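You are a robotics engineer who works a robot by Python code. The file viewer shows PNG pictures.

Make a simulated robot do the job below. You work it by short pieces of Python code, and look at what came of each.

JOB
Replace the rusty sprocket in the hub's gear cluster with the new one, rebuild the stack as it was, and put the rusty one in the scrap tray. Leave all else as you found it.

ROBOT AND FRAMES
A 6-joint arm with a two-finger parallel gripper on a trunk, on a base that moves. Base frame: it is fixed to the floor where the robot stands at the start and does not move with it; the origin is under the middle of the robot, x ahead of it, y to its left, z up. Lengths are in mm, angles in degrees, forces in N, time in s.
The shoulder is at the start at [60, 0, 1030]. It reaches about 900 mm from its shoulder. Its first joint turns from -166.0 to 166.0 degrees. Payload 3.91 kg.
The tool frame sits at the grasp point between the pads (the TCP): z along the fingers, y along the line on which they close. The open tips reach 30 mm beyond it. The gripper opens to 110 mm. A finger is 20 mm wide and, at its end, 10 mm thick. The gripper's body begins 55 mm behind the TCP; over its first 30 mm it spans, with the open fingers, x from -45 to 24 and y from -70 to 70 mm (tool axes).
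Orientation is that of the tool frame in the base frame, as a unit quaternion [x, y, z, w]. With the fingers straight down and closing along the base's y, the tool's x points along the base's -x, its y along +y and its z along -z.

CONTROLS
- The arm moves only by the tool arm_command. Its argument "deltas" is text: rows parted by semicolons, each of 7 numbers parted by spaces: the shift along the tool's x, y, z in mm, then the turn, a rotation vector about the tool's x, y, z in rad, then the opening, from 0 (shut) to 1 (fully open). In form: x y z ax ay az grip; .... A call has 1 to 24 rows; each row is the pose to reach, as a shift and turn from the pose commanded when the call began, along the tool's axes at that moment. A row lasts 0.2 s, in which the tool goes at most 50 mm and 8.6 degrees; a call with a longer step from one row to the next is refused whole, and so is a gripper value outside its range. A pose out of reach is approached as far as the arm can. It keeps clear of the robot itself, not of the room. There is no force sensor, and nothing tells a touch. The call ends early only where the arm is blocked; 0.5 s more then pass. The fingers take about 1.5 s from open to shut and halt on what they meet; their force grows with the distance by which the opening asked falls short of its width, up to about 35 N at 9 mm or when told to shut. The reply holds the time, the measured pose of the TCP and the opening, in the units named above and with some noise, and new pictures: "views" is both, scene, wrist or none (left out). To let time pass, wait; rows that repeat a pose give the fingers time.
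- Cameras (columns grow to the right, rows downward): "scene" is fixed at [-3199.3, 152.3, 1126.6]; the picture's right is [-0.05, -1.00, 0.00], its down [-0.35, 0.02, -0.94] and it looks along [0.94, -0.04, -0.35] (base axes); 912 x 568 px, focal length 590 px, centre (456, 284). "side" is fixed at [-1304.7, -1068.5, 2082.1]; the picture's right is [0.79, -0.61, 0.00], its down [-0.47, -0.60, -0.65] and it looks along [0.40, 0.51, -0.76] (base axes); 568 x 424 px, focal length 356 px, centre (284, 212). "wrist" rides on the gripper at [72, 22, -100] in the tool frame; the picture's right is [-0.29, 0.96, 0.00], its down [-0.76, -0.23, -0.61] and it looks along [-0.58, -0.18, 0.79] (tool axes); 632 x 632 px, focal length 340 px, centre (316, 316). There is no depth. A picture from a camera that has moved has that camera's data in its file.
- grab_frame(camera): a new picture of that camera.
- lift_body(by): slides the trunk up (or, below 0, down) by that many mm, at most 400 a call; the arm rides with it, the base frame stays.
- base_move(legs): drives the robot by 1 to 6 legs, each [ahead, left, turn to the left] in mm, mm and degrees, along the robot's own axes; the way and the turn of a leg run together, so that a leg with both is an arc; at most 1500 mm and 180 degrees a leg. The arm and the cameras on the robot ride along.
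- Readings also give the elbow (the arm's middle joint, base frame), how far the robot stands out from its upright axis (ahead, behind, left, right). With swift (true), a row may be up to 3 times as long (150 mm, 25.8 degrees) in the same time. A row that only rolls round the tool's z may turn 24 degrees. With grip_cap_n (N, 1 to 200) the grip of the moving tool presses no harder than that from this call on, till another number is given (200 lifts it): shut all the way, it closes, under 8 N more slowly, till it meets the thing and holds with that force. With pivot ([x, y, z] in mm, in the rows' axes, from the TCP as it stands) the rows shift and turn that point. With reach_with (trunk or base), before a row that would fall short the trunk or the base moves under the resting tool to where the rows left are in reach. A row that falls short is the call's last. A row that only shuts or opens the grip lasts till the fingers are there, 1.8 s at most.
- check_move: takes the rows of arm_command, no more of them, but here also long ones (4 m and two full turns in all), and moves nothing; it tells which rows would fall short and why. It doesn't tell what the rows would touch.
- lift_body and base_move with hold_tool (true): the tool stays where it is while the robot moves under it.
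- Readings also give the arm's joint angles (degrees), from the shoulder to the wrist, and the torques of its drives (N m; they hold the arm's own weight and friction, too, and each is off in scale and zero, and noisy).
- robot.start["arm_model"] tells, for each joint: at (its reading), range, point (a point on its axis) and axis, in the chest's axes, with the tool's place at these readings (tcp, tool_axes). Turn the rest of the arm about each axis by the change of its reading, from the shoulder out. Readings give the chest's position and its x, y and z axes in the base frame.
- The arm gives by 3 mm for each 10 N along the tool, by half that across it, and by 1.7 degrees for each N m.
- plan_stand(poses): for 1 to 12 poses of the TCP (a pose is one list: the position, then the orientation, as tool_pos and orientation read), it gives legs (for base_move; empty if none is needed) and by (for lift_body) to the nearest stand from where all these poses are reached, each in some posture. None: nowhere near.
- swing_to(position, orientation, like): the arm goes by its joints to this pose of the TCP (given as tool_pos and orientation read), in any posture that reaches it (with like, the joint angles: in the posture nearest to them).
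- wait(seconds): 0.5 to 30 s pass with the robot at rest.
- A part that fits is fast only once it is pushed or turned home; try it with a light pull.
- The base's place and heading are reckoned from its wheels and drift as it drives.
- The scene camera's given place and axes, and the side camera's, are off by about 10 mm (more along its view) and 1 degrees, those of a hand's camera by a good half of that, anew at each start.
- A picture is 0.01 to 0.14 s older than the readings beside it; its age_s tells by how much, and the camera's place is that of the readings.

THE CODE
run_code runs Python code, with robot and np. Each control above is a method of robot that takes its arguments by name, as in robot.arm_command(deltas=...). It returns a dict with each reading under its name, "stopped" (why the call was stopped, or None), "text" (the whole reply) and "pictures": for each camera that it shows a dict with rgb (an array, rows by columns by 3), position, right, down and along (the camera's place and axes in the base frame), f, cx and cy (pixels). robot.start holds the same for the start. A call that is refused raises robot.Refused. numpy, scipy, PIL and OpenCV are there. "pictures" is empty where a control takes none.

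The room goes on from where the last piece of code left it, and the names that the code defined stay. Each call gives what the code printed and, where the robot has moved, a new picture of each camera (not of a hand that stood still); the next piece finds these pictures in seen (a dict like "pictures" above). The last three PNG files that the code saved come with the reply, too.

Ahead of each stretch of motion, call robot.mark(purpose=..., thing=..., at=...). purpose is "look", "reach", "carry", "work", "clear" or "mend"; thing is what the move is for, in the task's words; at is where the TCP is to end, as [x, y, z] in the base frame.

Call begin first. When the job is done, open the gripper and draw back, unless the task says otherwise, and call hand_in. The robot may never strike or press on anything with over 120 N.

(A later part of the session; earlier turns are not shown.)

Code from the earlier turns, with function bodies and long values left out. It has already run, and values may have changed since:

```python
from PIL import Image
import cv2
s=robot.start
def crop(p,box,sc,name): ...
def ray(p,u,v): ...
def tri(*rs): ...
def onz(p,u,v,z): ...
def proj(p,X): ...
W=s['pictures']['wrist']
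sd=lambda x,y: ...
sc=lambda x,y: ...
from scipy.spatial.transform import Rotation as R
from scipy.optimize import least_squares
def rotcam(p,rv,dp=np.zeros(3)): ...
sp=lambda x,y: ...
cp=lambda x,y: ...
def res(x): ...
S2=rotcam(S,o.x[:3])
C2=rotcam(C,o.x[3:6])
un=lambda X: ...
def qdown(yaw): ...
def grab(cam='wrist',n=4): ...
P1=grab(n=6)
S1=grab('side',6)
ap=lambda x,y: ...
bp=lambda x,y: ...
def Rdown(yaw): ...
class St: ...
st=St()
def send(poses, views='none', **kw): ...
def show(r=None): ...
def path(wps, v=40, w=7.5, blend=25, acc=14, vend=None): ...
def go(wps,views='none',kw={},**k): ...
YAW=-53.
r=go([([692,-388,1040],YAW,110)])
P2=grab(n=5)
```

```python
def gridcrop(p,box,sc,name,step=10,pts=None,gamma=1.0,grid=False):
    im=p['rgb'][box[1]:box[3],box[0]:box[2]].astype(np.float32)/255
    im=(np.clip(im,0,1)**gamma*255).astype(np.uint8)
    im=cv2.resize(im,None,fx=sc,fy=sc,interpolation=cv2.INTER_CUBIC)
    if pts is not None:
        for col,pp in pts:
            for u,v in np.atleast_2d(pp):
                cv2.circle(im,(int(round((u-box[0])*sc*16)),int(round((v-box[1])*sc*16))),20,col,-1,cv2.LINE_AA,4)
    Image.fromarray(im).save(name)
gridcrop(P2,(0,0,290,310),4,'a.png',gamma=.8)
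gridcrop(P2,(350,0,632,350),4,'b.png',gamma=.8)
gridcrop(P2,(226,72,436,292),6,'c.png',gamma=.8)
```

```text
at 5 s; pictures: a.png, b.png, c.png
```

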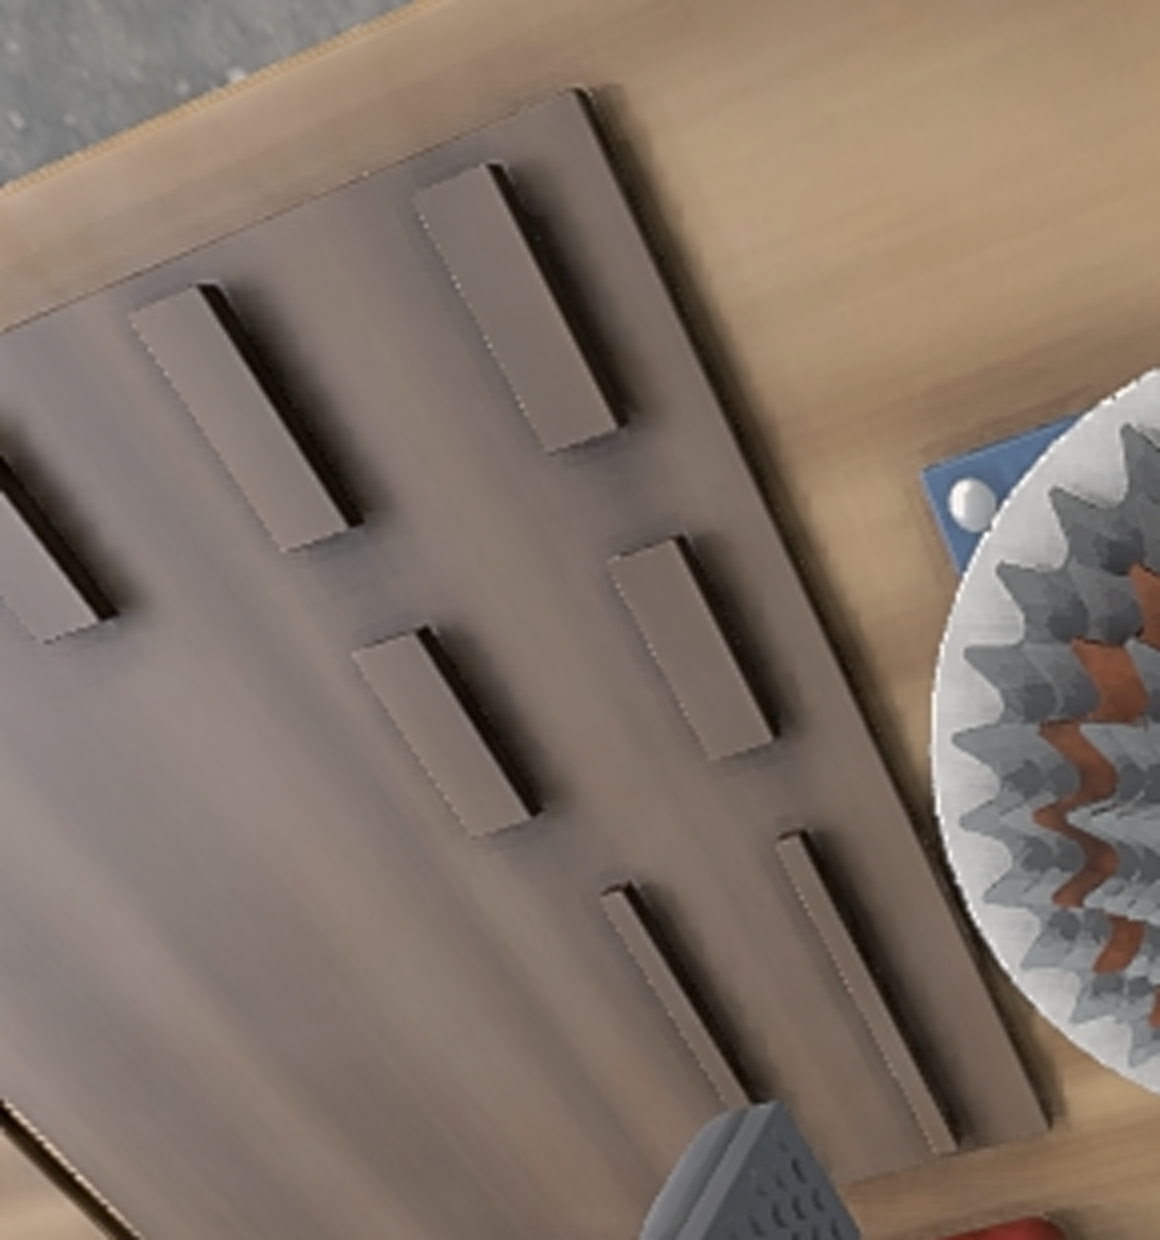

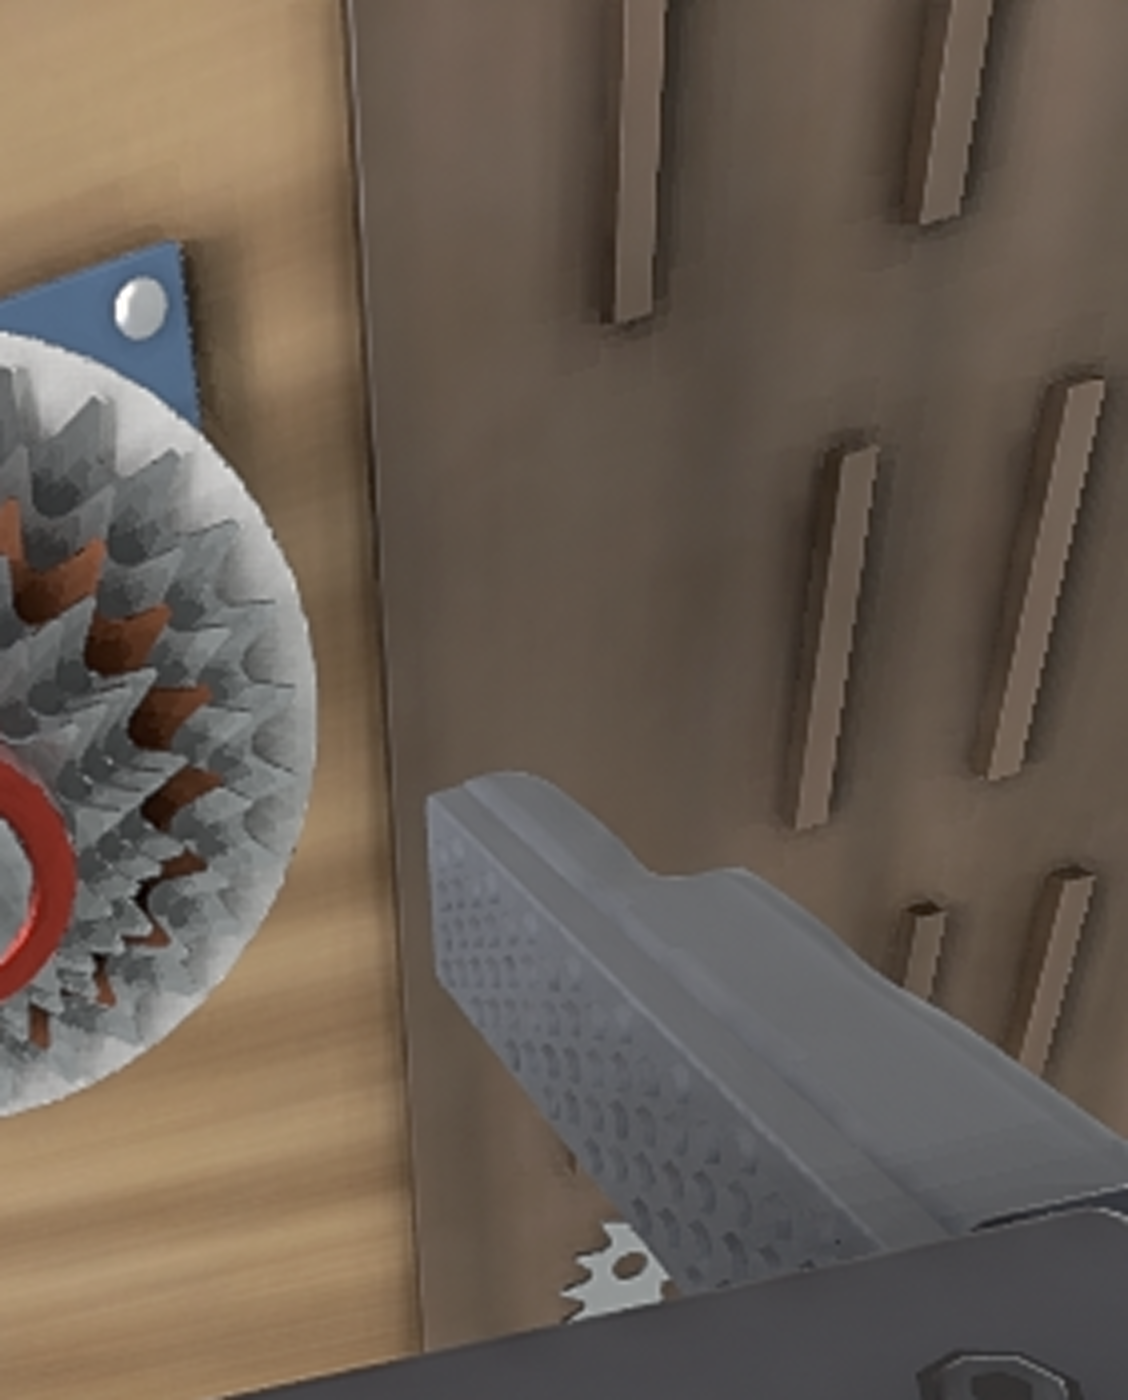

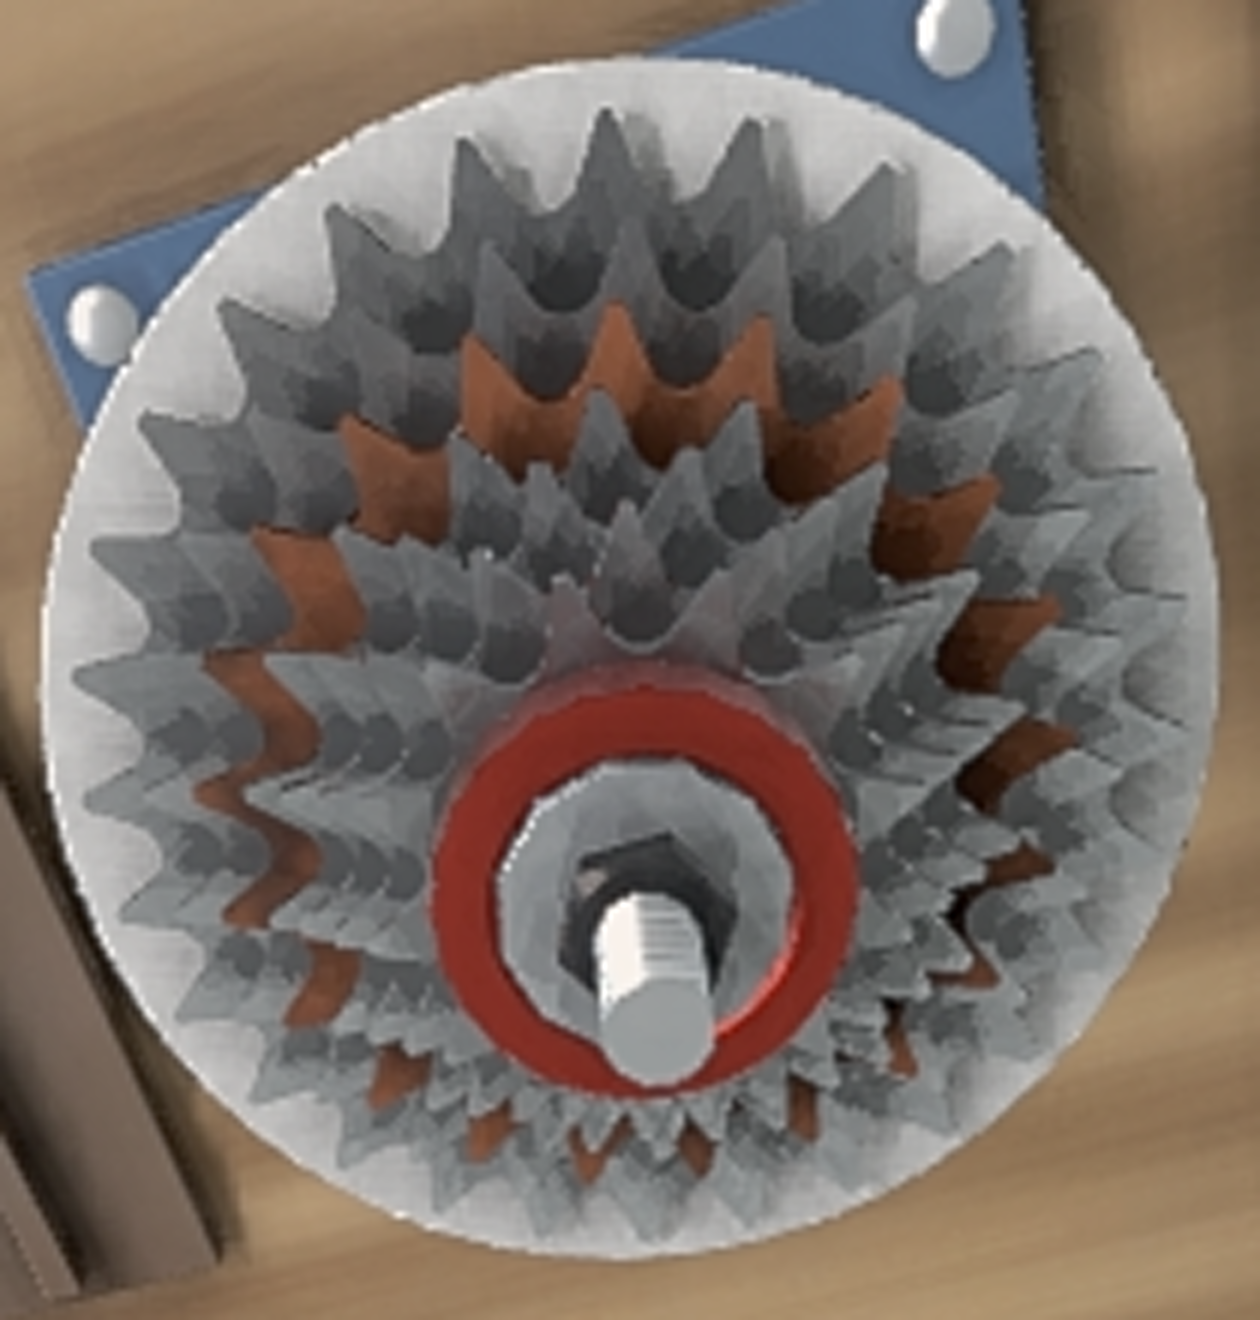

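```python
gridcrop(P1,(210,0,430,230),5,'a.png',gamma=.8)
im1=cv2.resize(P2['rgb'][260:340,150:230],None,fx=8,fy=8,interpolation=cv2.INTER_CUBIC)
im2=cv2.resize(P2['rgb'][180:260,440:520],None,fx=8,fy=8,interpolation=cv2.INTER_CUBIC)
Image.fromarray((255*(np.hstack([im1,im2])/255)**.7).astype(np.uint8)).save('b.png')
gridcrop(P1,(420,150,632,370),5,'c.png',gamma=.8)
np.set_printoptions(precision=4,suppress=True)
for P in (W,P1,P2):
    print(P['position'],P['right'],P['down'],P['along'])
np.set_printoptions(precision=1,suppress=True)
```

```text
[  90.8 -371.9 1208.2] [0.2912 0.9567 0.0005] [ 0.7601 -0.2317  0.6071] [ 0.5809 -0.1764 -0.7946]
[ 532.8 -446.8 1208. ] [ 0.288   0.9577 -0.0002] [ 0.7607 -0.2286  0.6075] [ 0.5818 -0.1752 -0.7943]
[ 663.9 -316.4 1141. ] [ 0.9363  0.351  -0.0021] [ 0.2792 -0.7412  0.6105] [ 0.2128 -0.5723 -0.792 ]
at 5 s; pictures: a.png, b.png, c.png
```

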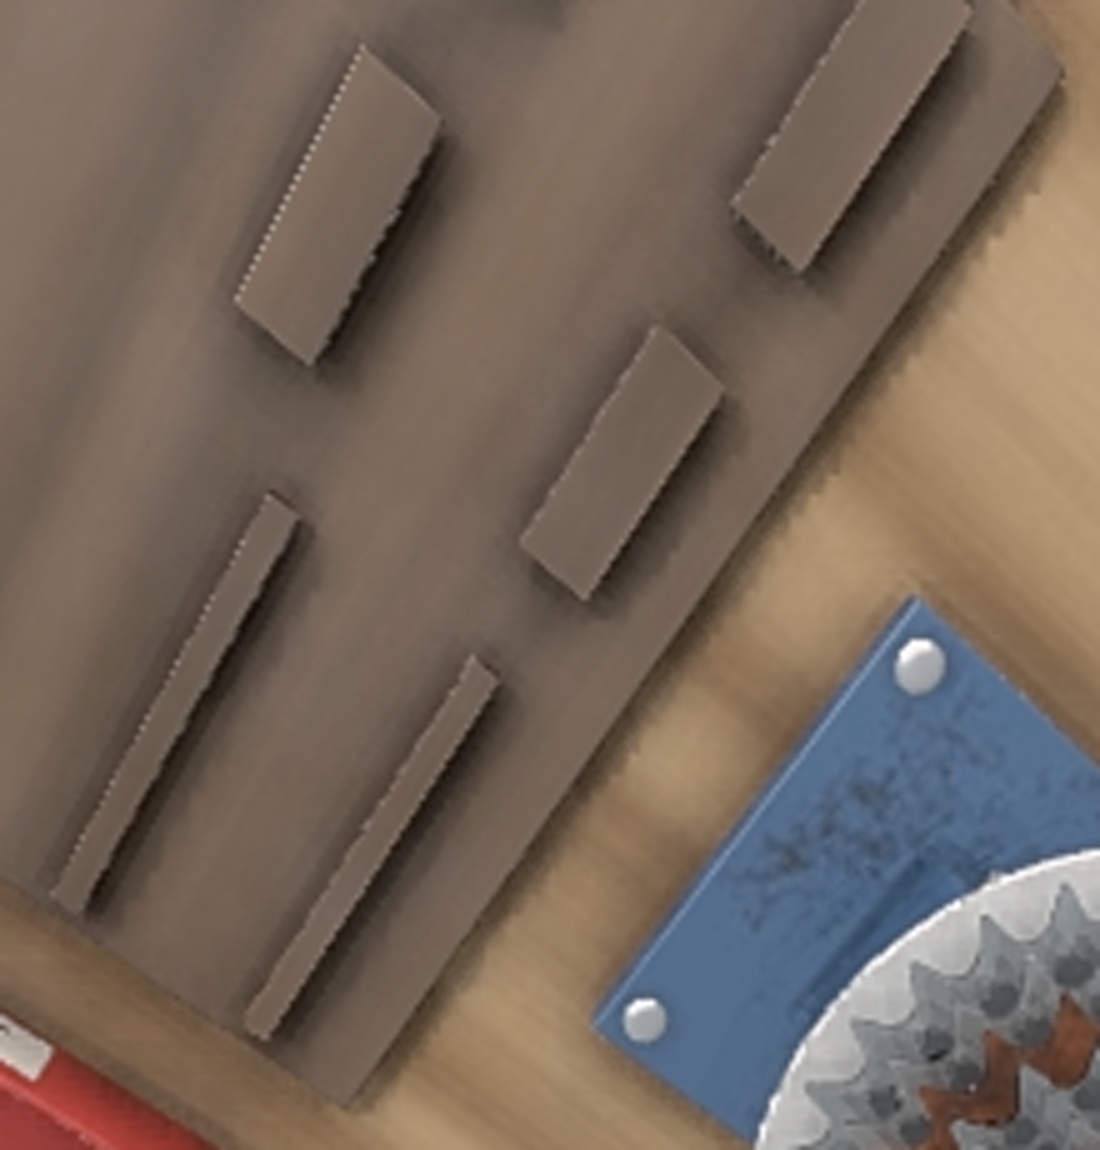

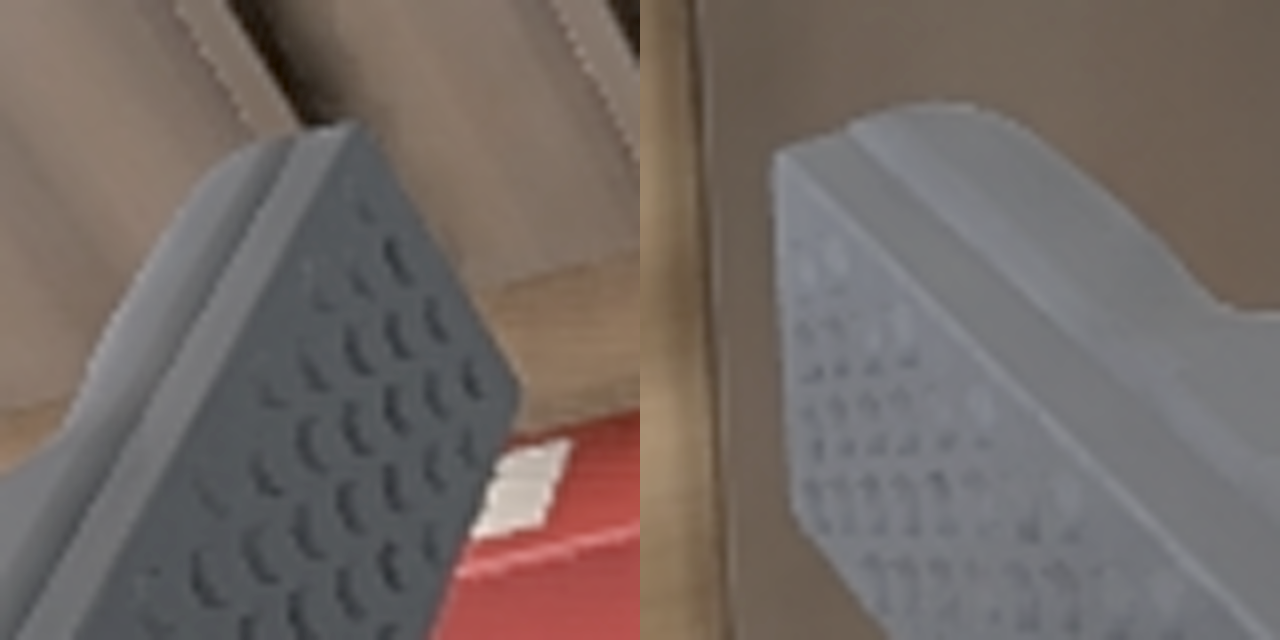

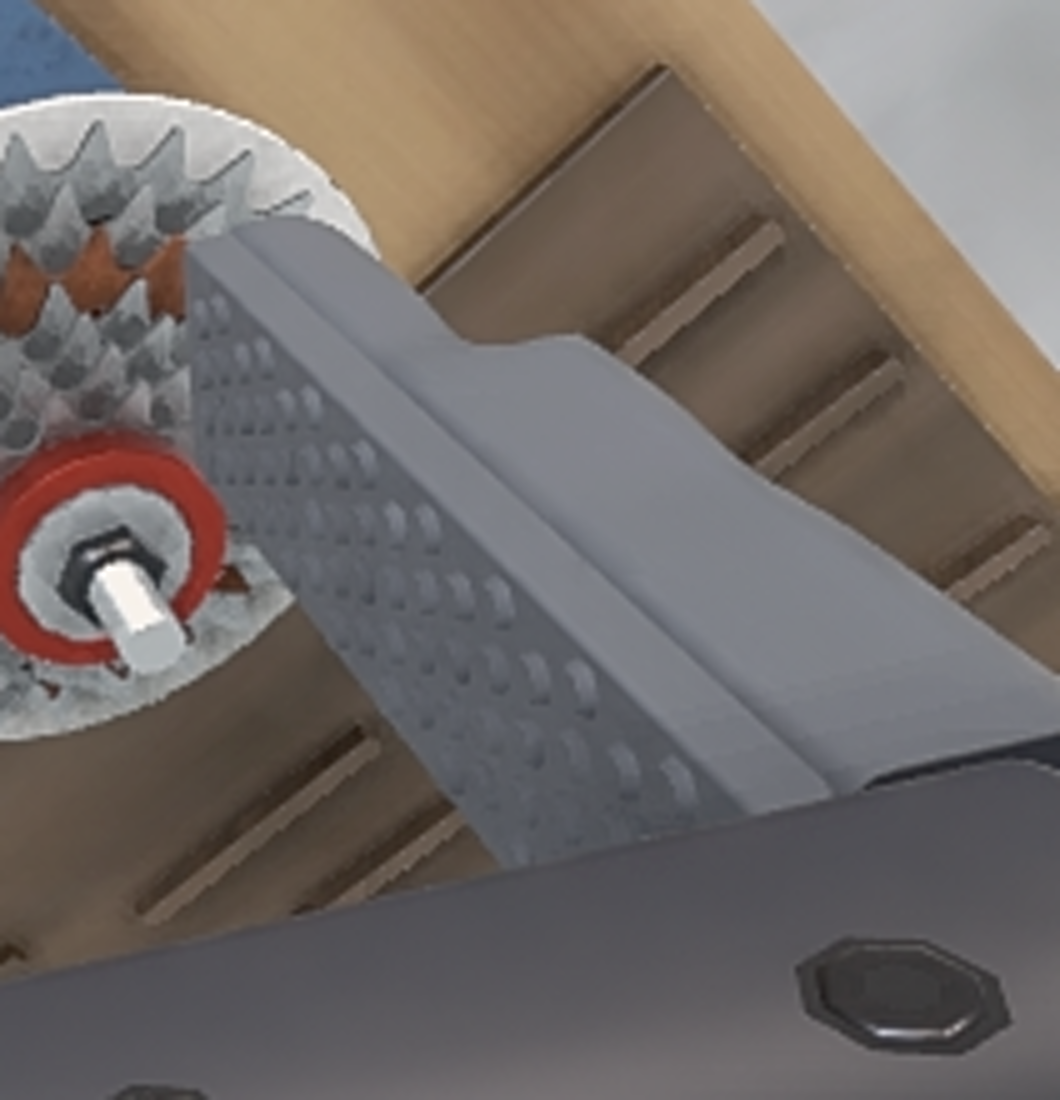

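```python
def camR(p): 
    M=np.array([p['right'],p['down'],p['along']]).T
    return R.from_matrix(M)
# given mount from readings
def mount(r,p):
    Rt=R.from_quat(r['orientation']);return Rt.inv().apply(p['position']-np.array(r['tool_pos'])),Rt.inv()*camR(p)
for r_,p_ in ((s,W),(st.log[0][2],P2)):
    m=mount(r_,p_);print(m[0],np.round(m[1].as_matrix().T,4).tolist())
Mp=np.array([72.3,21.9,-100.2]);MR=R.concatenate([mount(s,W)[1],mount(st.log[0][2],P2)[1],Rdown(-0.1).inv()*camR(P1)]).mean()
a1=lambda x,y:(210+x/5,y/5);c1=lambda x,y:(420+x/5,150+y/5);a2=lambda x,y:(x/4,y/4);b2=lambda x,y:(350+x/4,y/4);c2=lambda x,y:(226+x/6,72+y/6)
views={'P1':P1,'P2':P2}
obs={
 'b1a':{'P1':a1(362,45),'P2':a2(353,651)},'b1b':{'P1':a1(441,119),'P2':a2(416,628)},'b1c':{'P1':a1(311,365),'P2':a2(531,819)},'b1d':{'P1':a1(235,299),'P2':a2(475,838)},
 'b2a':{'P1':a1(657,324),'P2':a2(609,561)},'b2b':{'P1':a1(724,387),'P2':a2(677,536)},'b2c':{'P1':a1(585,600),'P2':a2(773,740)},'b2d':{'P1':a1(520,541),'P2':a2(713,760)},
 'b3d':{'P1':a1(733,203),'P2':a2(549,453)},'b3c':{'P1':a1(801,271),'P2':a2(618,428)},
 'r1a':{'P1':a1(270,492),'P2':a2(601,894)},'r2a':{'P1':a1(473,656),'P2':a2(778,838)},'r2b':{'P1':a1(498,680),'P2':a2(801,831)},'r2c':{'P1':a1(265,1040),'P2':a2(957,1149)},
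 'screw':{'P1':a1(920,666),'P2':c2(103,325)},'vc':{'P1':a1(917,597),'P2':c2(29,277)},
 'f3a':{'P1':c1(373,742),'P2':b2(861,448)},'f3b':{'P1':c1(148,918),'P2':b2(811,827)},
 'axle':{'P1':ap(706,868),'P2':c2(658,1032)},
}
fing={(1,-1):(150+353/8,260+121/8),(-1,-1):(150+524/8,260+392/8),(1,1):(440+(776-640)/8,180+153/8),(-1,1):(440+(793-640)/8,180+512/8)}
def truecam(p,d,e=np.zeros(6)):
    Rc=camR(p);Rn=R.from_rotvec(e[3:])*Rc*R.from_rotvec(d[3:]);M=Rn.as_matrix()
    q=dict(p);q.update(position=p['position']+Rc.apply(d[:3])+e[:3],right=M[:,0],down=M[:,1],along=M[:,2]);return q
def toolcam(d):
    M=MR.as_matrix();return truecam(dict(position=Mp,right=M[:,0],down=M[:,1],along=M[:,2],f=340.,cx=316.,cy=316.),d)
def ba(views,obs,flat=()):
    vn=list(views);on=list(obs)
    def res(x,full=False):
        d=x[:6];fw,fy,fz=x[6:9];cams={k:truecam(views[k],d,x[9+6*i:15+6*i]) for i,k in enumerate(vn)}
        r=[];pts={}
        for k in on:
            X,_=tri(*[ray(cams[v],*uv) for v,uv in obs[k].items()]);pts[k]=X
            for v,uv in obs[k].items(): r+=list((proj(cams[v],X)-uv)/.4)
        zs=np.array([pts[k][2] for k in flat]);r+=list((zs-zs.mean())/.7)
        tc=toolcam(d)
        for (sx,sy),uv in fing.items(): r+=list((proj(tc,[sx*fw,sy*fy,fz])-uv)/.4)
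        r+=[(fw-10)/.7,(fy-55)/.4,(fz-30)/1.]
        r+=list(d[:3]/4)+list(d[3:]/.01)
        for i in range(len(vn)): r+=list(x[9+6*i:12+6*i]/.4)+list(x[12+6*i:15+6*i]/.0015)
        return (np.array(r),pts,cams) if full else np.array(r)
    o=least_squares(res,np.r_[np.zeros(6),10,55,30,np.zeros(6*len(vn))],x_scale='jac')
    r,pts,cams=res(o.x,True);cov=np.linalg.inv(o.jac.T@o.jac)
    print('d',np.round(o.x[:3],2).tolist(),np.round(np.degrees(o.x[3:6]),2).tolist(),'sd',np.round(np.sqrt(np.diag(cov))[:3],2).tolist(),'fing',o.x[6:9],'rms',np.sqrt(np.mean(r**2)))
    return o.x,pts,cams,r
x,pts,cams,rr=ba(views,obs,flat=[k for k in obs if k[0] in 'brf'])
print(rr)
for k,X in pts.items(): print(k,X,un(X))
D=x[:6];print(toolcam(D)['position'])
```

```text
[ 73.2  21.6 -99.8] [[-0.2931, 0.9561, -0.0005], [-0.7596, -0.2332, -0.6071], [-0.5806, -0.1776, 0.7946]]
[  73.    22.2 -102. ] [[-0.2921, 0.9564, -0.0008], [-0.7589, -0.2323, -0.6084], [-0.582, -0.1771, 0.7937]]
d [-3.4, 4.16, 6.45] [-0.12, 0.11, 0.38] sd [0.42, 0.72, 1.24] fing [ 9.6 55.1 29.8] rms 0.8008852316241625
[ 0.2 -0.5  0.4  0.4  0.2 -0.6  0.4  0.5 -0.1  0.3 -0.2 -0.3 -0.3  1.1
 -0.7 -0.8  0.1 -0.3  0.2  0.3  0.2 -0.4  0.3  0.4  0.1 -0.3  0.2  0.3
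 -0.3  0.8 -0.5 -0.7 -0.2  0.4 -0.3 -0.4 -0.3  0.5 -0.4 -0.5  0.1 -0.2
  0.1  0.2  0.1 -0.2  0.1  0.2  0.4 -1.   0.6  1.  -0.   0.1 -0.1 -0.1
  0.1 -0.2  0.1  0.2 -0.3  0.6 -0.4 -0.7  0.4 -0.9  0.7  1.5 -0.1  0.8
 -0.7 -1.   0.1 -0.2  0.2  0.3 -0.6 -1.   2.4  0.8 -0.6 -1.7  2.2  0.3
  1.   1.6 -0.9 -3.6 -2.5  2.2 -1.5  1.7  0.7 -0.4 -0.9  0.2 -0.5 -0.
  0.4  0.3 -0.6  0.2 -0.2 -0.9  1.   1.6 -0.2  0.2  0.7 -0.3  0.5  0.1
  0.8 -0.1 -0.5  0.3 -0.5 -0.1 -0.3  0.5  0.9]
b1a [ 501.1 -467.7  814.8] [118.1 675.2 814.8]
b1b [ 514.1 -457.9  814.5] [134.4 675.3 814.5]
b1c [ 540.3 -492.4  816.9] [134.5 718.6 816.9]
b1d [ 527.3 -502.4  815.8] [118.1 718.6 815.8]
b2a [ 553.1 -429.1  814.8] [182.9 675.7 814.8]
b2b [ 566.1 -419.3  814. ] [199.1 675.8 814. ]
b2c [ 591.9 -454.   816.8] [198.8 719.  816.8]
b2d [ 578.8 -463.7  815.4] [182.5 718.9 815.4]
b3d [ 540.4 -412.   815.9] [183.  654.5 815.9]
b3c [ 553.4 -402.4  816.3] [199.2 654.6 816.3]
r1a [ 556.6 -507.5  814.6] [138.4 740.4 814.6]
r2a [ 595.4 -478.8  812.7] [186.6 740.9 812.7]
r2b [ 600.7 -475.   813.4] [193.2 741.  813.4]
r2c [ 655.9 -549.3  816.7] [192.4 833.6 816.7]
screw [ 623.8 -391.5  814.5] [262.  688.3 814.5]
vc [ 612.2 -389.7  811. ] [253.7 679.9 811. ]
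f3a [ 870.9 -289.2  814.2] [520.8 755.6 814.2]
f3b [ 917.6 -354.5  816.4] [518.7 835.9 816.4]
axle [ 699.2 -391.7  982.6] [322.  733.9 982.6]
[ 66.4  16.5 -97.6]
at 5 s; pictures: none, as the robot has not moved
```

```python
from scipy.ndimage import map_coordinates,gaussian_filter
def circ(c,r,n=90,a0=0,a1=360):
    t=np.radians(np.linspace(a0,a1,n,endpoint=False));return np.c_[c[0]+r*np.cos(t),c[1]+r*np.sin(t),np.full(n,c[2])]
def samp(im,uv): return map_coordinates(im,[uv[...,1]-.5,uv[...,0]-.5],order=1,mode='nearest')
def edges(cam,im,c,r,sign,rng=2.,n=90,a0=0,a1=360,thr=0):
    X=circ(c,r,n,a0,a1);dr=np.linspace(-rng,rng,41);out=[]
    for x_ in X:
        e=(x_-c)/r;uv=proj(cam,x_+dr[:,None]*e);g=sign*np.gradient(gaussian_filter(samp(im,uv),1.5));i=np.argmax(g)
        if 0<i<40 and g[i]>thr:
            f=.5*(g[i-1]-g[i+1])/(g[i-1]-2*g[i]+g[i+1]);out.append(uv[i]+f*(uv[i+1]-uv[i-1])/2)
    return np.array(out)
def onzs(cam,uv,z): return np.array([onz(cam,u,v,z) for u,v in uv])
def fitc(data,x0,fix={}):
    idx=[i for i in range(4) if i not in fix]
    def full(y):
        x_=np.array(x0,float)
        for i in fix:x_[i]=fix[i]
        x_[idx]=y;return x_
    def f(y):
        x_=full(y);return np.concatenate([np.linalg.norm(onzs(cam,uv,x_[2])[:,:2]-x_[:2],axis=1)-x_[3] for cam,uv in data])
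    o=least_squares(f,np.array(x0,float)[idx],loss='soft_l1',f_scale=.2);return full(o.x),np.median(np.abs(o.fun))
red=lambda p:p['rgb'][...,0].astype(float)-p['rgb'][...,1]
grey=lambda p:p['rgb'].astype(float).mean(2)
np.set_printoptions(precision=2,suppress=True)
c1_,c2_=cams['P1'],cams['P2']
x0=[699.2,-391.7,953,20]
for it in range(3):
    data=[(c,edges(c,red(c),np.array(x0[:3]),x0[3],-1,2.5,thr=1)) for c in (c1_,c2_)]
    x0,e=fitc(data,x0);print('ring',x0,e)
ringfit=x0
x1=[699.2,-391.7,953,14]
for it in range(3):
    datai=[(c,edges(c,red(c),np.array(x1[:3]),x1[3],1,2.,thr=1)) for c in (c1_,c2_)]
    x1,e=fitc(datai,x1);print('ring in',x1,e)
tips={1:[(607,110),(757,118),(890,163),(1005,243),(1098,350),(1155,470),(1185,597),(465,138),(333,207),(222,300),(143,414),(90,543),(72,676),(82,803),(120,918),(178,1018),(252,1098),(340,1163)],
2:[(630,218),(778,238),(915,293),(1020,390),(1088,513),(486,243),(255,413),(1118,775)],
3:[(615,302),(763,316),(895,378),(995,480),(1058,603),(1075,738),(1052,865),(995,978),(468,335),(345,420),(255,533),(205,660),(195,795),(225,920),(288,1022),(372,1105),(478,1158),(592,1180),(705,1172),(812,1138),(912,1072)],
4:[(598,392),(750,402),(882,465),(975,573),(1022,705),(455,433),(338,530),(268,660),(247,798),(270,925),(930,975)],
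5:[(688,450),(540,463),(410,540),(930,605),(985,855)],
6:[(625,503),(485,555),(897,632)],
7:[(562,578),(725,572),(855,655),(430,665),(620,1148),(668,1148)]}
for k,tp in tips.items():
    uv=np.array([c2(*t) for t in tp])
    f,e=fitc([(c2_,uv)],[699,-392,930,40],fix={0:699.2,1:-391.7})
    X=onzs(c2_,uv,f[2]);an=np.sort((np.degrees(np.arctan2(X[:,1]-f[1],X[:,0]-f[0]))-37.06)%360)
    print(k,f,round(e,2),np.round(an).tolist())
gridcrop(c2_,(276,160,396,280),9,'a.png',pts=[((0,255,0),data[1][1]),((0,255,255),datai[1][1])],gamma=.7)
```

```text
ring [ 699.22 -391.89  955.67   20.04] 0.17171568544740978
ring [ 699.2  -391.79  956.15   19.96] 0.12468182973956843
ring [ 699.18 -391.75  956.24   19.94] 0.11713714746079518
ring in [ 699.07 -391.82  956.15   14.08] 0.11297346606214198
ring in [ 699.1  -391.76  956.88   14.2 ] 0.18269323700900753
ring in [ 699.12 -391.76  956.95   14.21] 0.18383053106563985
1 [ 699.2  -391.7   918.05   59.48] 0.12 [0.0, 13.0, 26.0, 39.0, 51.0, 64.0, 77.0, 89.0, 102.0, 115.0, 128.0, 141.0, 154.0, 167.0, 180.0, 193.0, 205.0, 218.0]
2 [ 699.2  -391.7   923.22   51.56] 0.14 [14.0, 30.0, 45.0, 60.0, 75.0, 90.0, 119.0, 344.0]
3 [ 699.2  -391.7   927.66   45.54] 0.09 [8.0, 26.0, 43.0, 60.0, 77.0, 94.0, 111.0, 128.0, 145.0, 163.0, 180.0, 197.0, 214.0, 232.0, 249.0, 266.0, 282.0, 299.0, 317.0, 334.0, 351.0]
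4 [ 699.2  -391.7   932.72   39.52] 0.14 [20.0, 40.0, 59.0, 80.0, 99.0, 120.0, 140.0, 161.0, 180.0, 315.0, 360.0]
5 [ 699.2  -391.7   937.71   35.29] 0.17 [22.0, 67.0, 89.0, 111.0, 340.0]
6 [ 699.2  -391.7   939.72   31.04] 0.26 [23.0, 77.0, 102.0]
7 [ 699.2  -391.7   950.75   28.51] 0.27 [32.0, 61.0, 89.0, 117.0, 250.0, 261.0]
at 5 s; pictures: a.png
```

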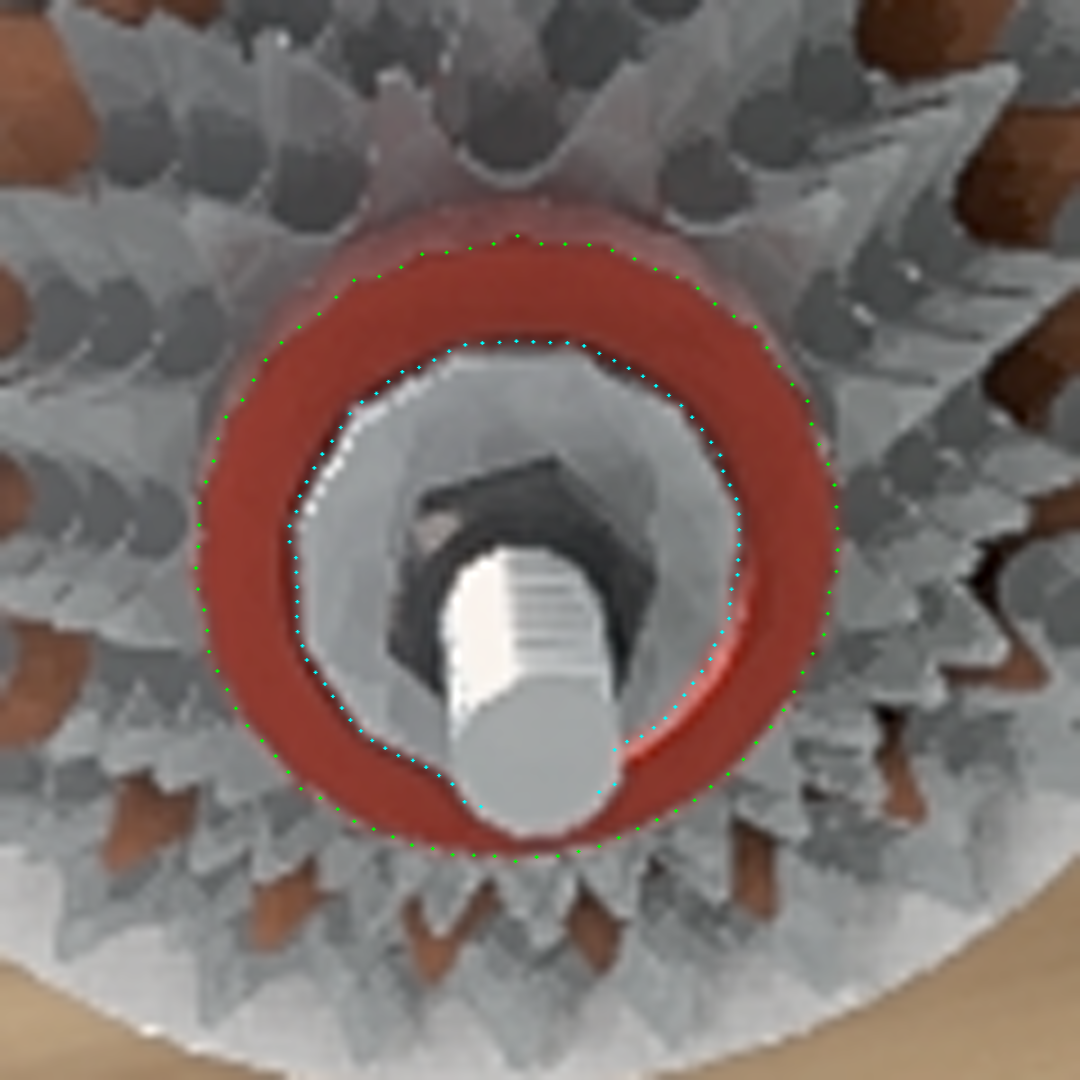

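```python
def tool_of(cam):
    tc=toolcam(D);Rt=camR(cam)*camR(tc).inv();return cam['position']-Rt.apply(tc['position']),Rt
HUB=np.array([699.2,-391.8])
tp_,tR=tool_of(c2_);off=tp_-st.p;print('tool',tp_,'off',off,(tR*st.R.inv()).as_rotvec(degrees=True))
robot.mark(purpose="reach",thing="lock ring of the gear cluster",at=[699.2,-391.8,980])
tgt=np.r_[HUB,980.5]-off
r=go([(tgt+[0,0,25],YAW,72),(tgt,YAW,56)],v=25,acc=10)
P3=grab(n=5);c3_=truecam(P3,D)
print(tool_of(c3_)[0],(tool_of(c3_)[1]*st.R.inv()).as_rotvec(degrees=True))
gridcrop(P3,(196,130,456,370),4.5,'a.png',gamma=.8,pts=[((0,255,0),proj(c3_,circ(np.r_[HUB,956.3],20)))])
```

```text
tool [ 690.47 -387.75 1041.03] off [-1.53  0.25  1.03] [-0.27  0.11  0.51]
t 6.8 cmd [ 700.73 -392.05  979.47] meas-cmd [ 0.17 -0.15 -2.47] rot [-0.1, 0.31, 0.28] w 56.3 
  J [57.6, 20.7, 0.0, 100.1, -0.3, 59.2, -4.7] 
  tq [0.09, -11.21, 0.12, -5.36, 0.12, 0.1, 0.01] chest [441.1, -77.4, 1030.6] stop None
[ 700.65 -392.37  979.06] [-0.15  0.26  0.24]
at 7 s; pictures: scene, wrist, side, a.png
```

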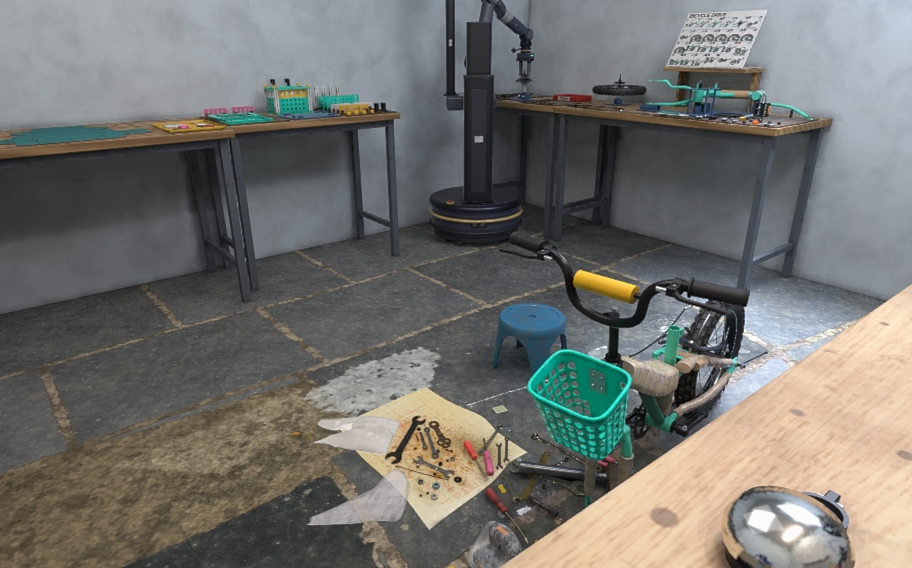

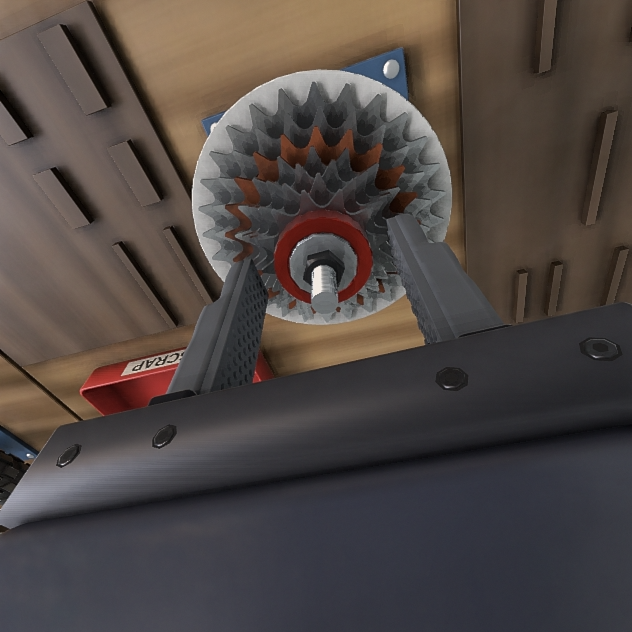

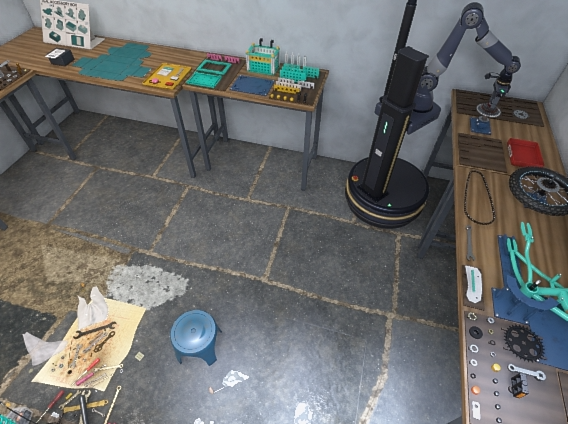

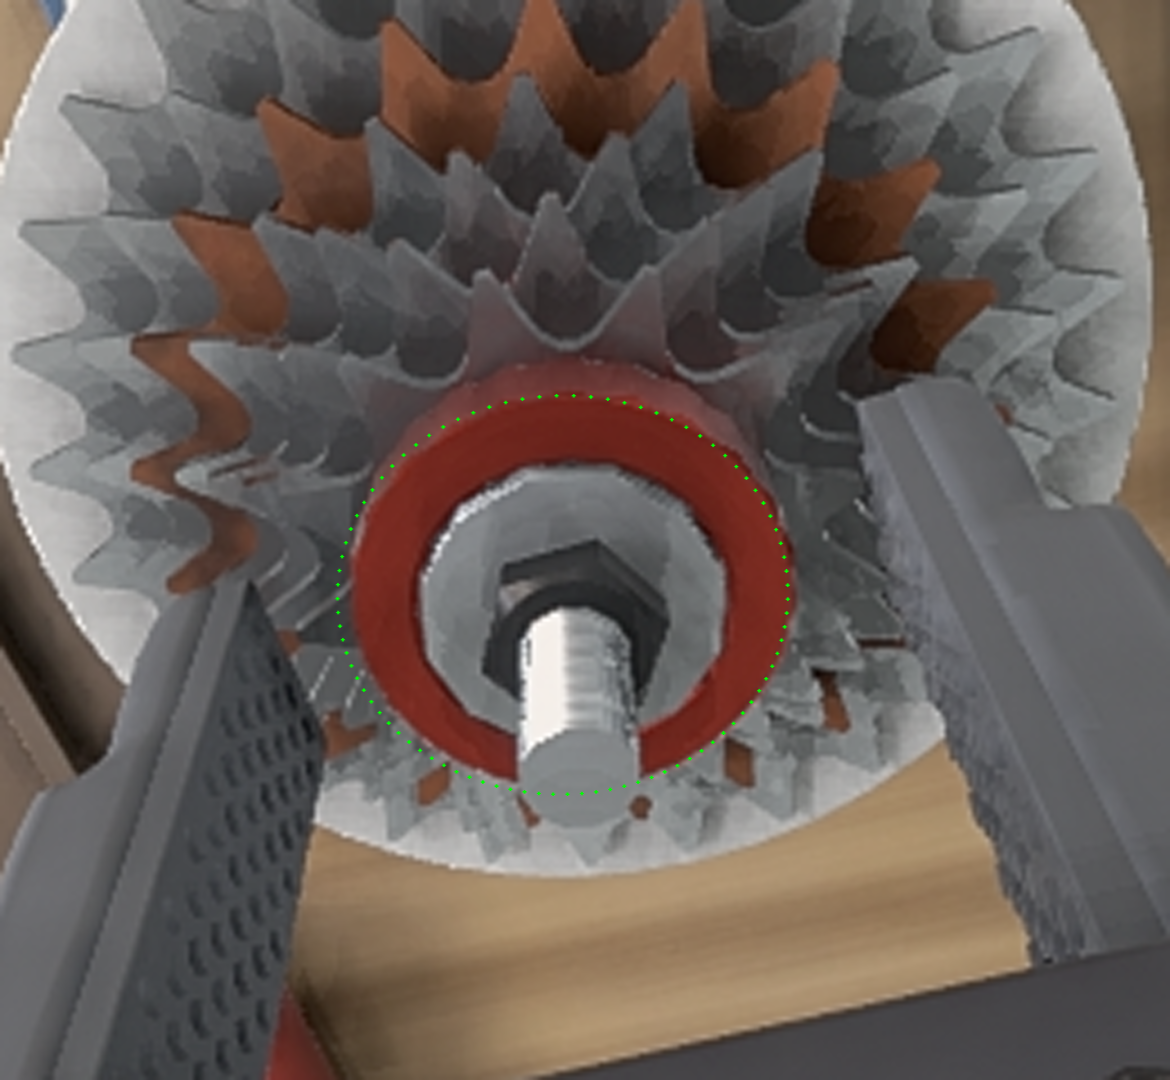

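```python
def cmdcam(P,p=None,Rr=None):
    p=st.p if p is None else p;Rr=st.R if Rr is None else Rr
    tc=toolcam(D);q=dict(P);q['position']=p+Rr.apply(tc['position'])
    for k in ['right','down','along']: q[k]=Rr.apply(tc[k])
    return q
def bluish(p): 
    a=p['rgb'].astype(float);return a[...,2]+a[...,1]*.5-a[...,0]*.6
x2=[699.2,-391.7,914,64]
for it in range(4):
    datad=[(c,edges(c,bluish(c),np.array(x2[:3]),x2[3],-1,3.,n=120,thr=2.5)) for c in (c1_,c2_)]
    x2,e=fitc(datad,x2);print('disc',x2,e)
DR,DZ=x2[3],x2[2]
def fit1(cam,im,x0,sign,fix,rng=2.5,thr=1,n=120,a0=0,a1=360,its=3):
    x_=np.array(x0,float)
    for it in range(its):
        uv=edges(cam,im,x_[:3],x_[3],sign,rng if it==0 else min(rng,1.5),n=n,thr=thr,a0=a0,a1=a1);x_,e=fitc([(cam,uv)],x_,fix)
    return x_,e,uv
for nm,P,p_ in (('P2',P2,np.array([692,-388,1040.])),('P3',P3,st.p)):
    cc=cmdcam(P,p_)
    f,e,uv=fit1(cc,bluish(P),[699.5,-391.5,DZ,DR],-1,{3:DR},3,2.5);print(nm,'disc',f,e,len(uv))
    f2,e,uv2=fit1(cc,red(P),[699.5,-391.5,956,20],-1,{3:19.94});print(nm,'ring',f2,e,len(uv2))
    f2,e,uv2=fit1(cc,red(P),[699.5,-391.5,956,20],-1,{2:f[2]-DZ+956.3});print(nm,'ring',f2,e,len(uv2))
gridcrop(P3,(176,60,466,370),4,'a.png',gamma=.8,pts=[((0,255,0),uv),((0,255,0),uv2),((255,255,0),proj(toolcam(D),np.array([[sx*9.6,sy*28.15,29.8] for sx in(1,-1) for sy in (1,-1)])))])
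```

```text
disc [ 699.16 -391.84  916.56   63.18] 0.12654743519747313
disc [ 699.18 -391.85  916.54   63.19] 0.13631888511684664
disc [ 699.18 -391.86  916.55   63.19] 0.13708847040856043
disc [ 699.18 -391.86  916.55   63.19] 0.13690272950525895
P2 disc [ 700.92 -391.62  915.15   63.19] 0.08505533605158178 120
P2 ring [ 700.88 -391.8   954.71   19.94] 0.07964214365100197 120
P2 ring [ 700.84 -391.73  954.9    19.92] 0.08061634587668998 120
P3 disc [ 700.66 -391.52  915.38   63.19] 0.07533152535809151 102
P3 ring [ 700.39 -391.42  955.2    19.94] 0.09492520494105428 108
P3 ring [ 700.41 -391.45  955.14   19.95] 0.0942303547821961 108
at 7 s; pictures: a.png
```

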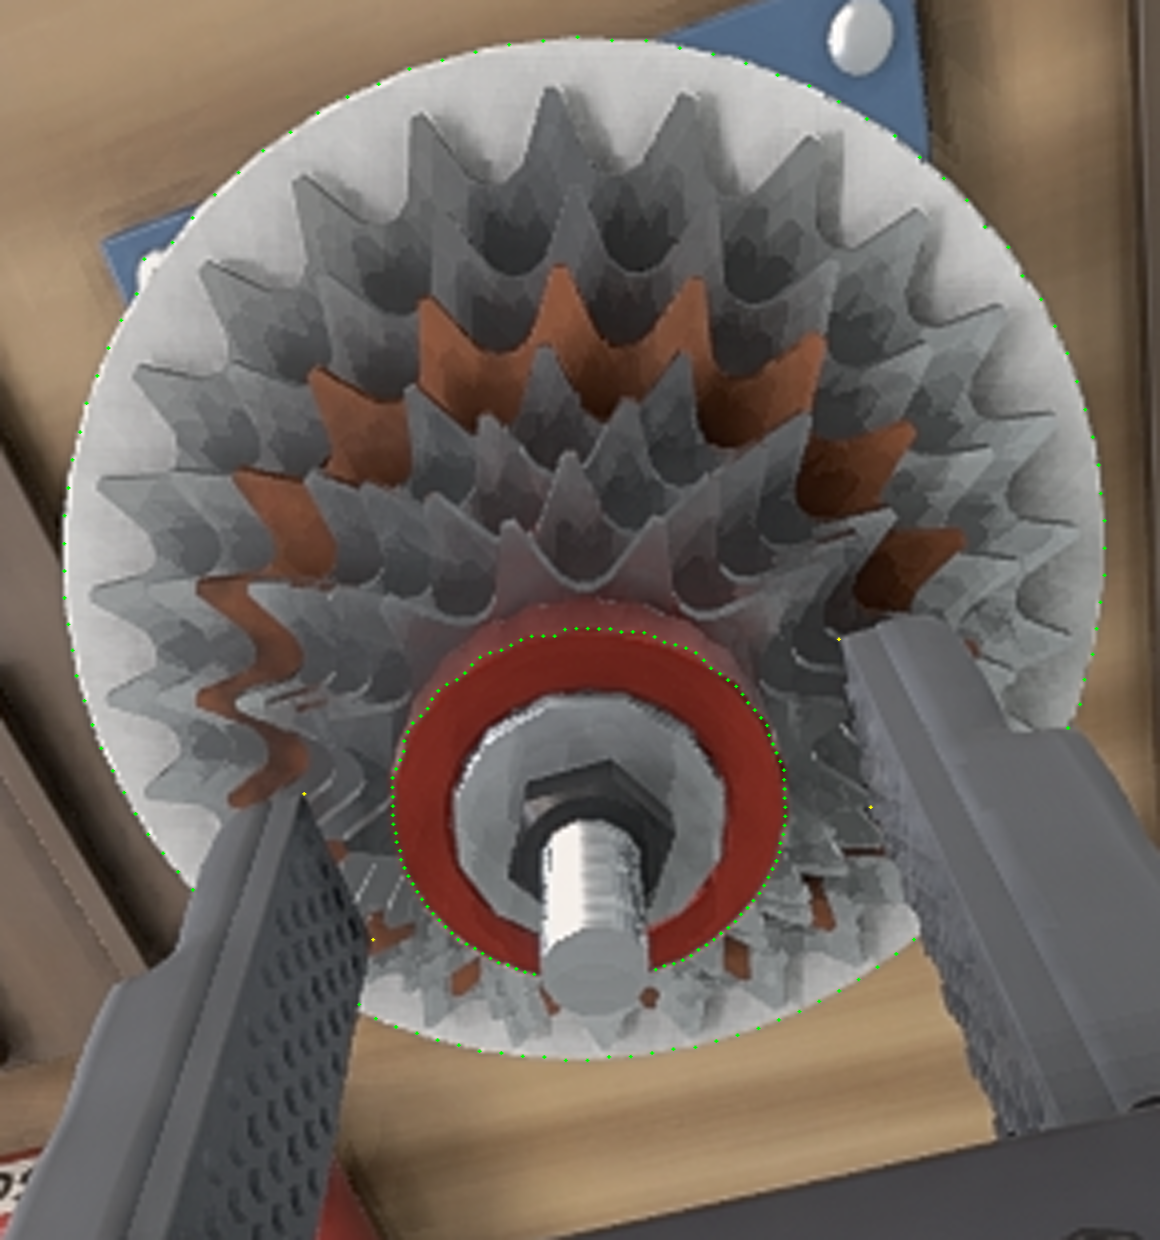

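```python
HUB=np.array([700.5,-391.5]);DZ=915.3
def H(z,d=(0,0)): return np.r_[HUB+d,z]
def rows(lst,**kw):
    r=send([(np.array(p,float),Rdown(y),g) for p,y,g in lst],**kw);st.yaw=lst[-1][1];show(r);return r
def hubfit(P,pr=True):
    cc=cmdcam(P)
    f,e,uv=fit1(cc,bluish(P),[*HUB,DZ,DR],-1,{3:DR},4,2.5,its=4)
    if pr: print('disc',f,round(e,2),len(uv))
    return f,uv
robot.mark(purpose="work",thing="lock ring: grip and light pull",at=list(H(982)))
r=rows([(H(978.5),YAW,46),(H(978.5),YAW,0),(H(980.3),YAW,0),(H(982),YAW,0)])
P4=grab(n=3);f,uv=hubfit(P4);cc=cmdcam(P4)
f2,e,uv2=fit1(cc,red(P4),[*HUB,957,20],-1,{3:19.94});print('ring',f2,e,len(uv2),'ring over disc',f2[2]-f[2])
gridcrop(P4,(216,150,436,370),5,'a.png',gamma=.8,pts=[((0,255,0),uv),((0,255,0),uv2)])
```

```text
t 8.0 cmd [ 700.5 -391.5  982. ] meas-cmd [-0.1  0.1 -3.7] rot [0.05, 0.36, 0.28] w 39.7 
  J [57.7, 20.6, 0.0, 100.3, -0.2, 59.2, -4.7] 
  tq [0.27, -13.99, 0.09, -8.07, 0.06, 0.07, -0.05] chest [441.3, -77.6, 1030.4] stop None
disc [ 701.13 -392.09  918.41   63.19] 0.08 99
ring [ 700.81 -391.87  958.24   19.94] 0.11586118060252915 108 ring over disc 39.82892000367133
at 8 s; pictures: scene, wrist, side, a.png
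```

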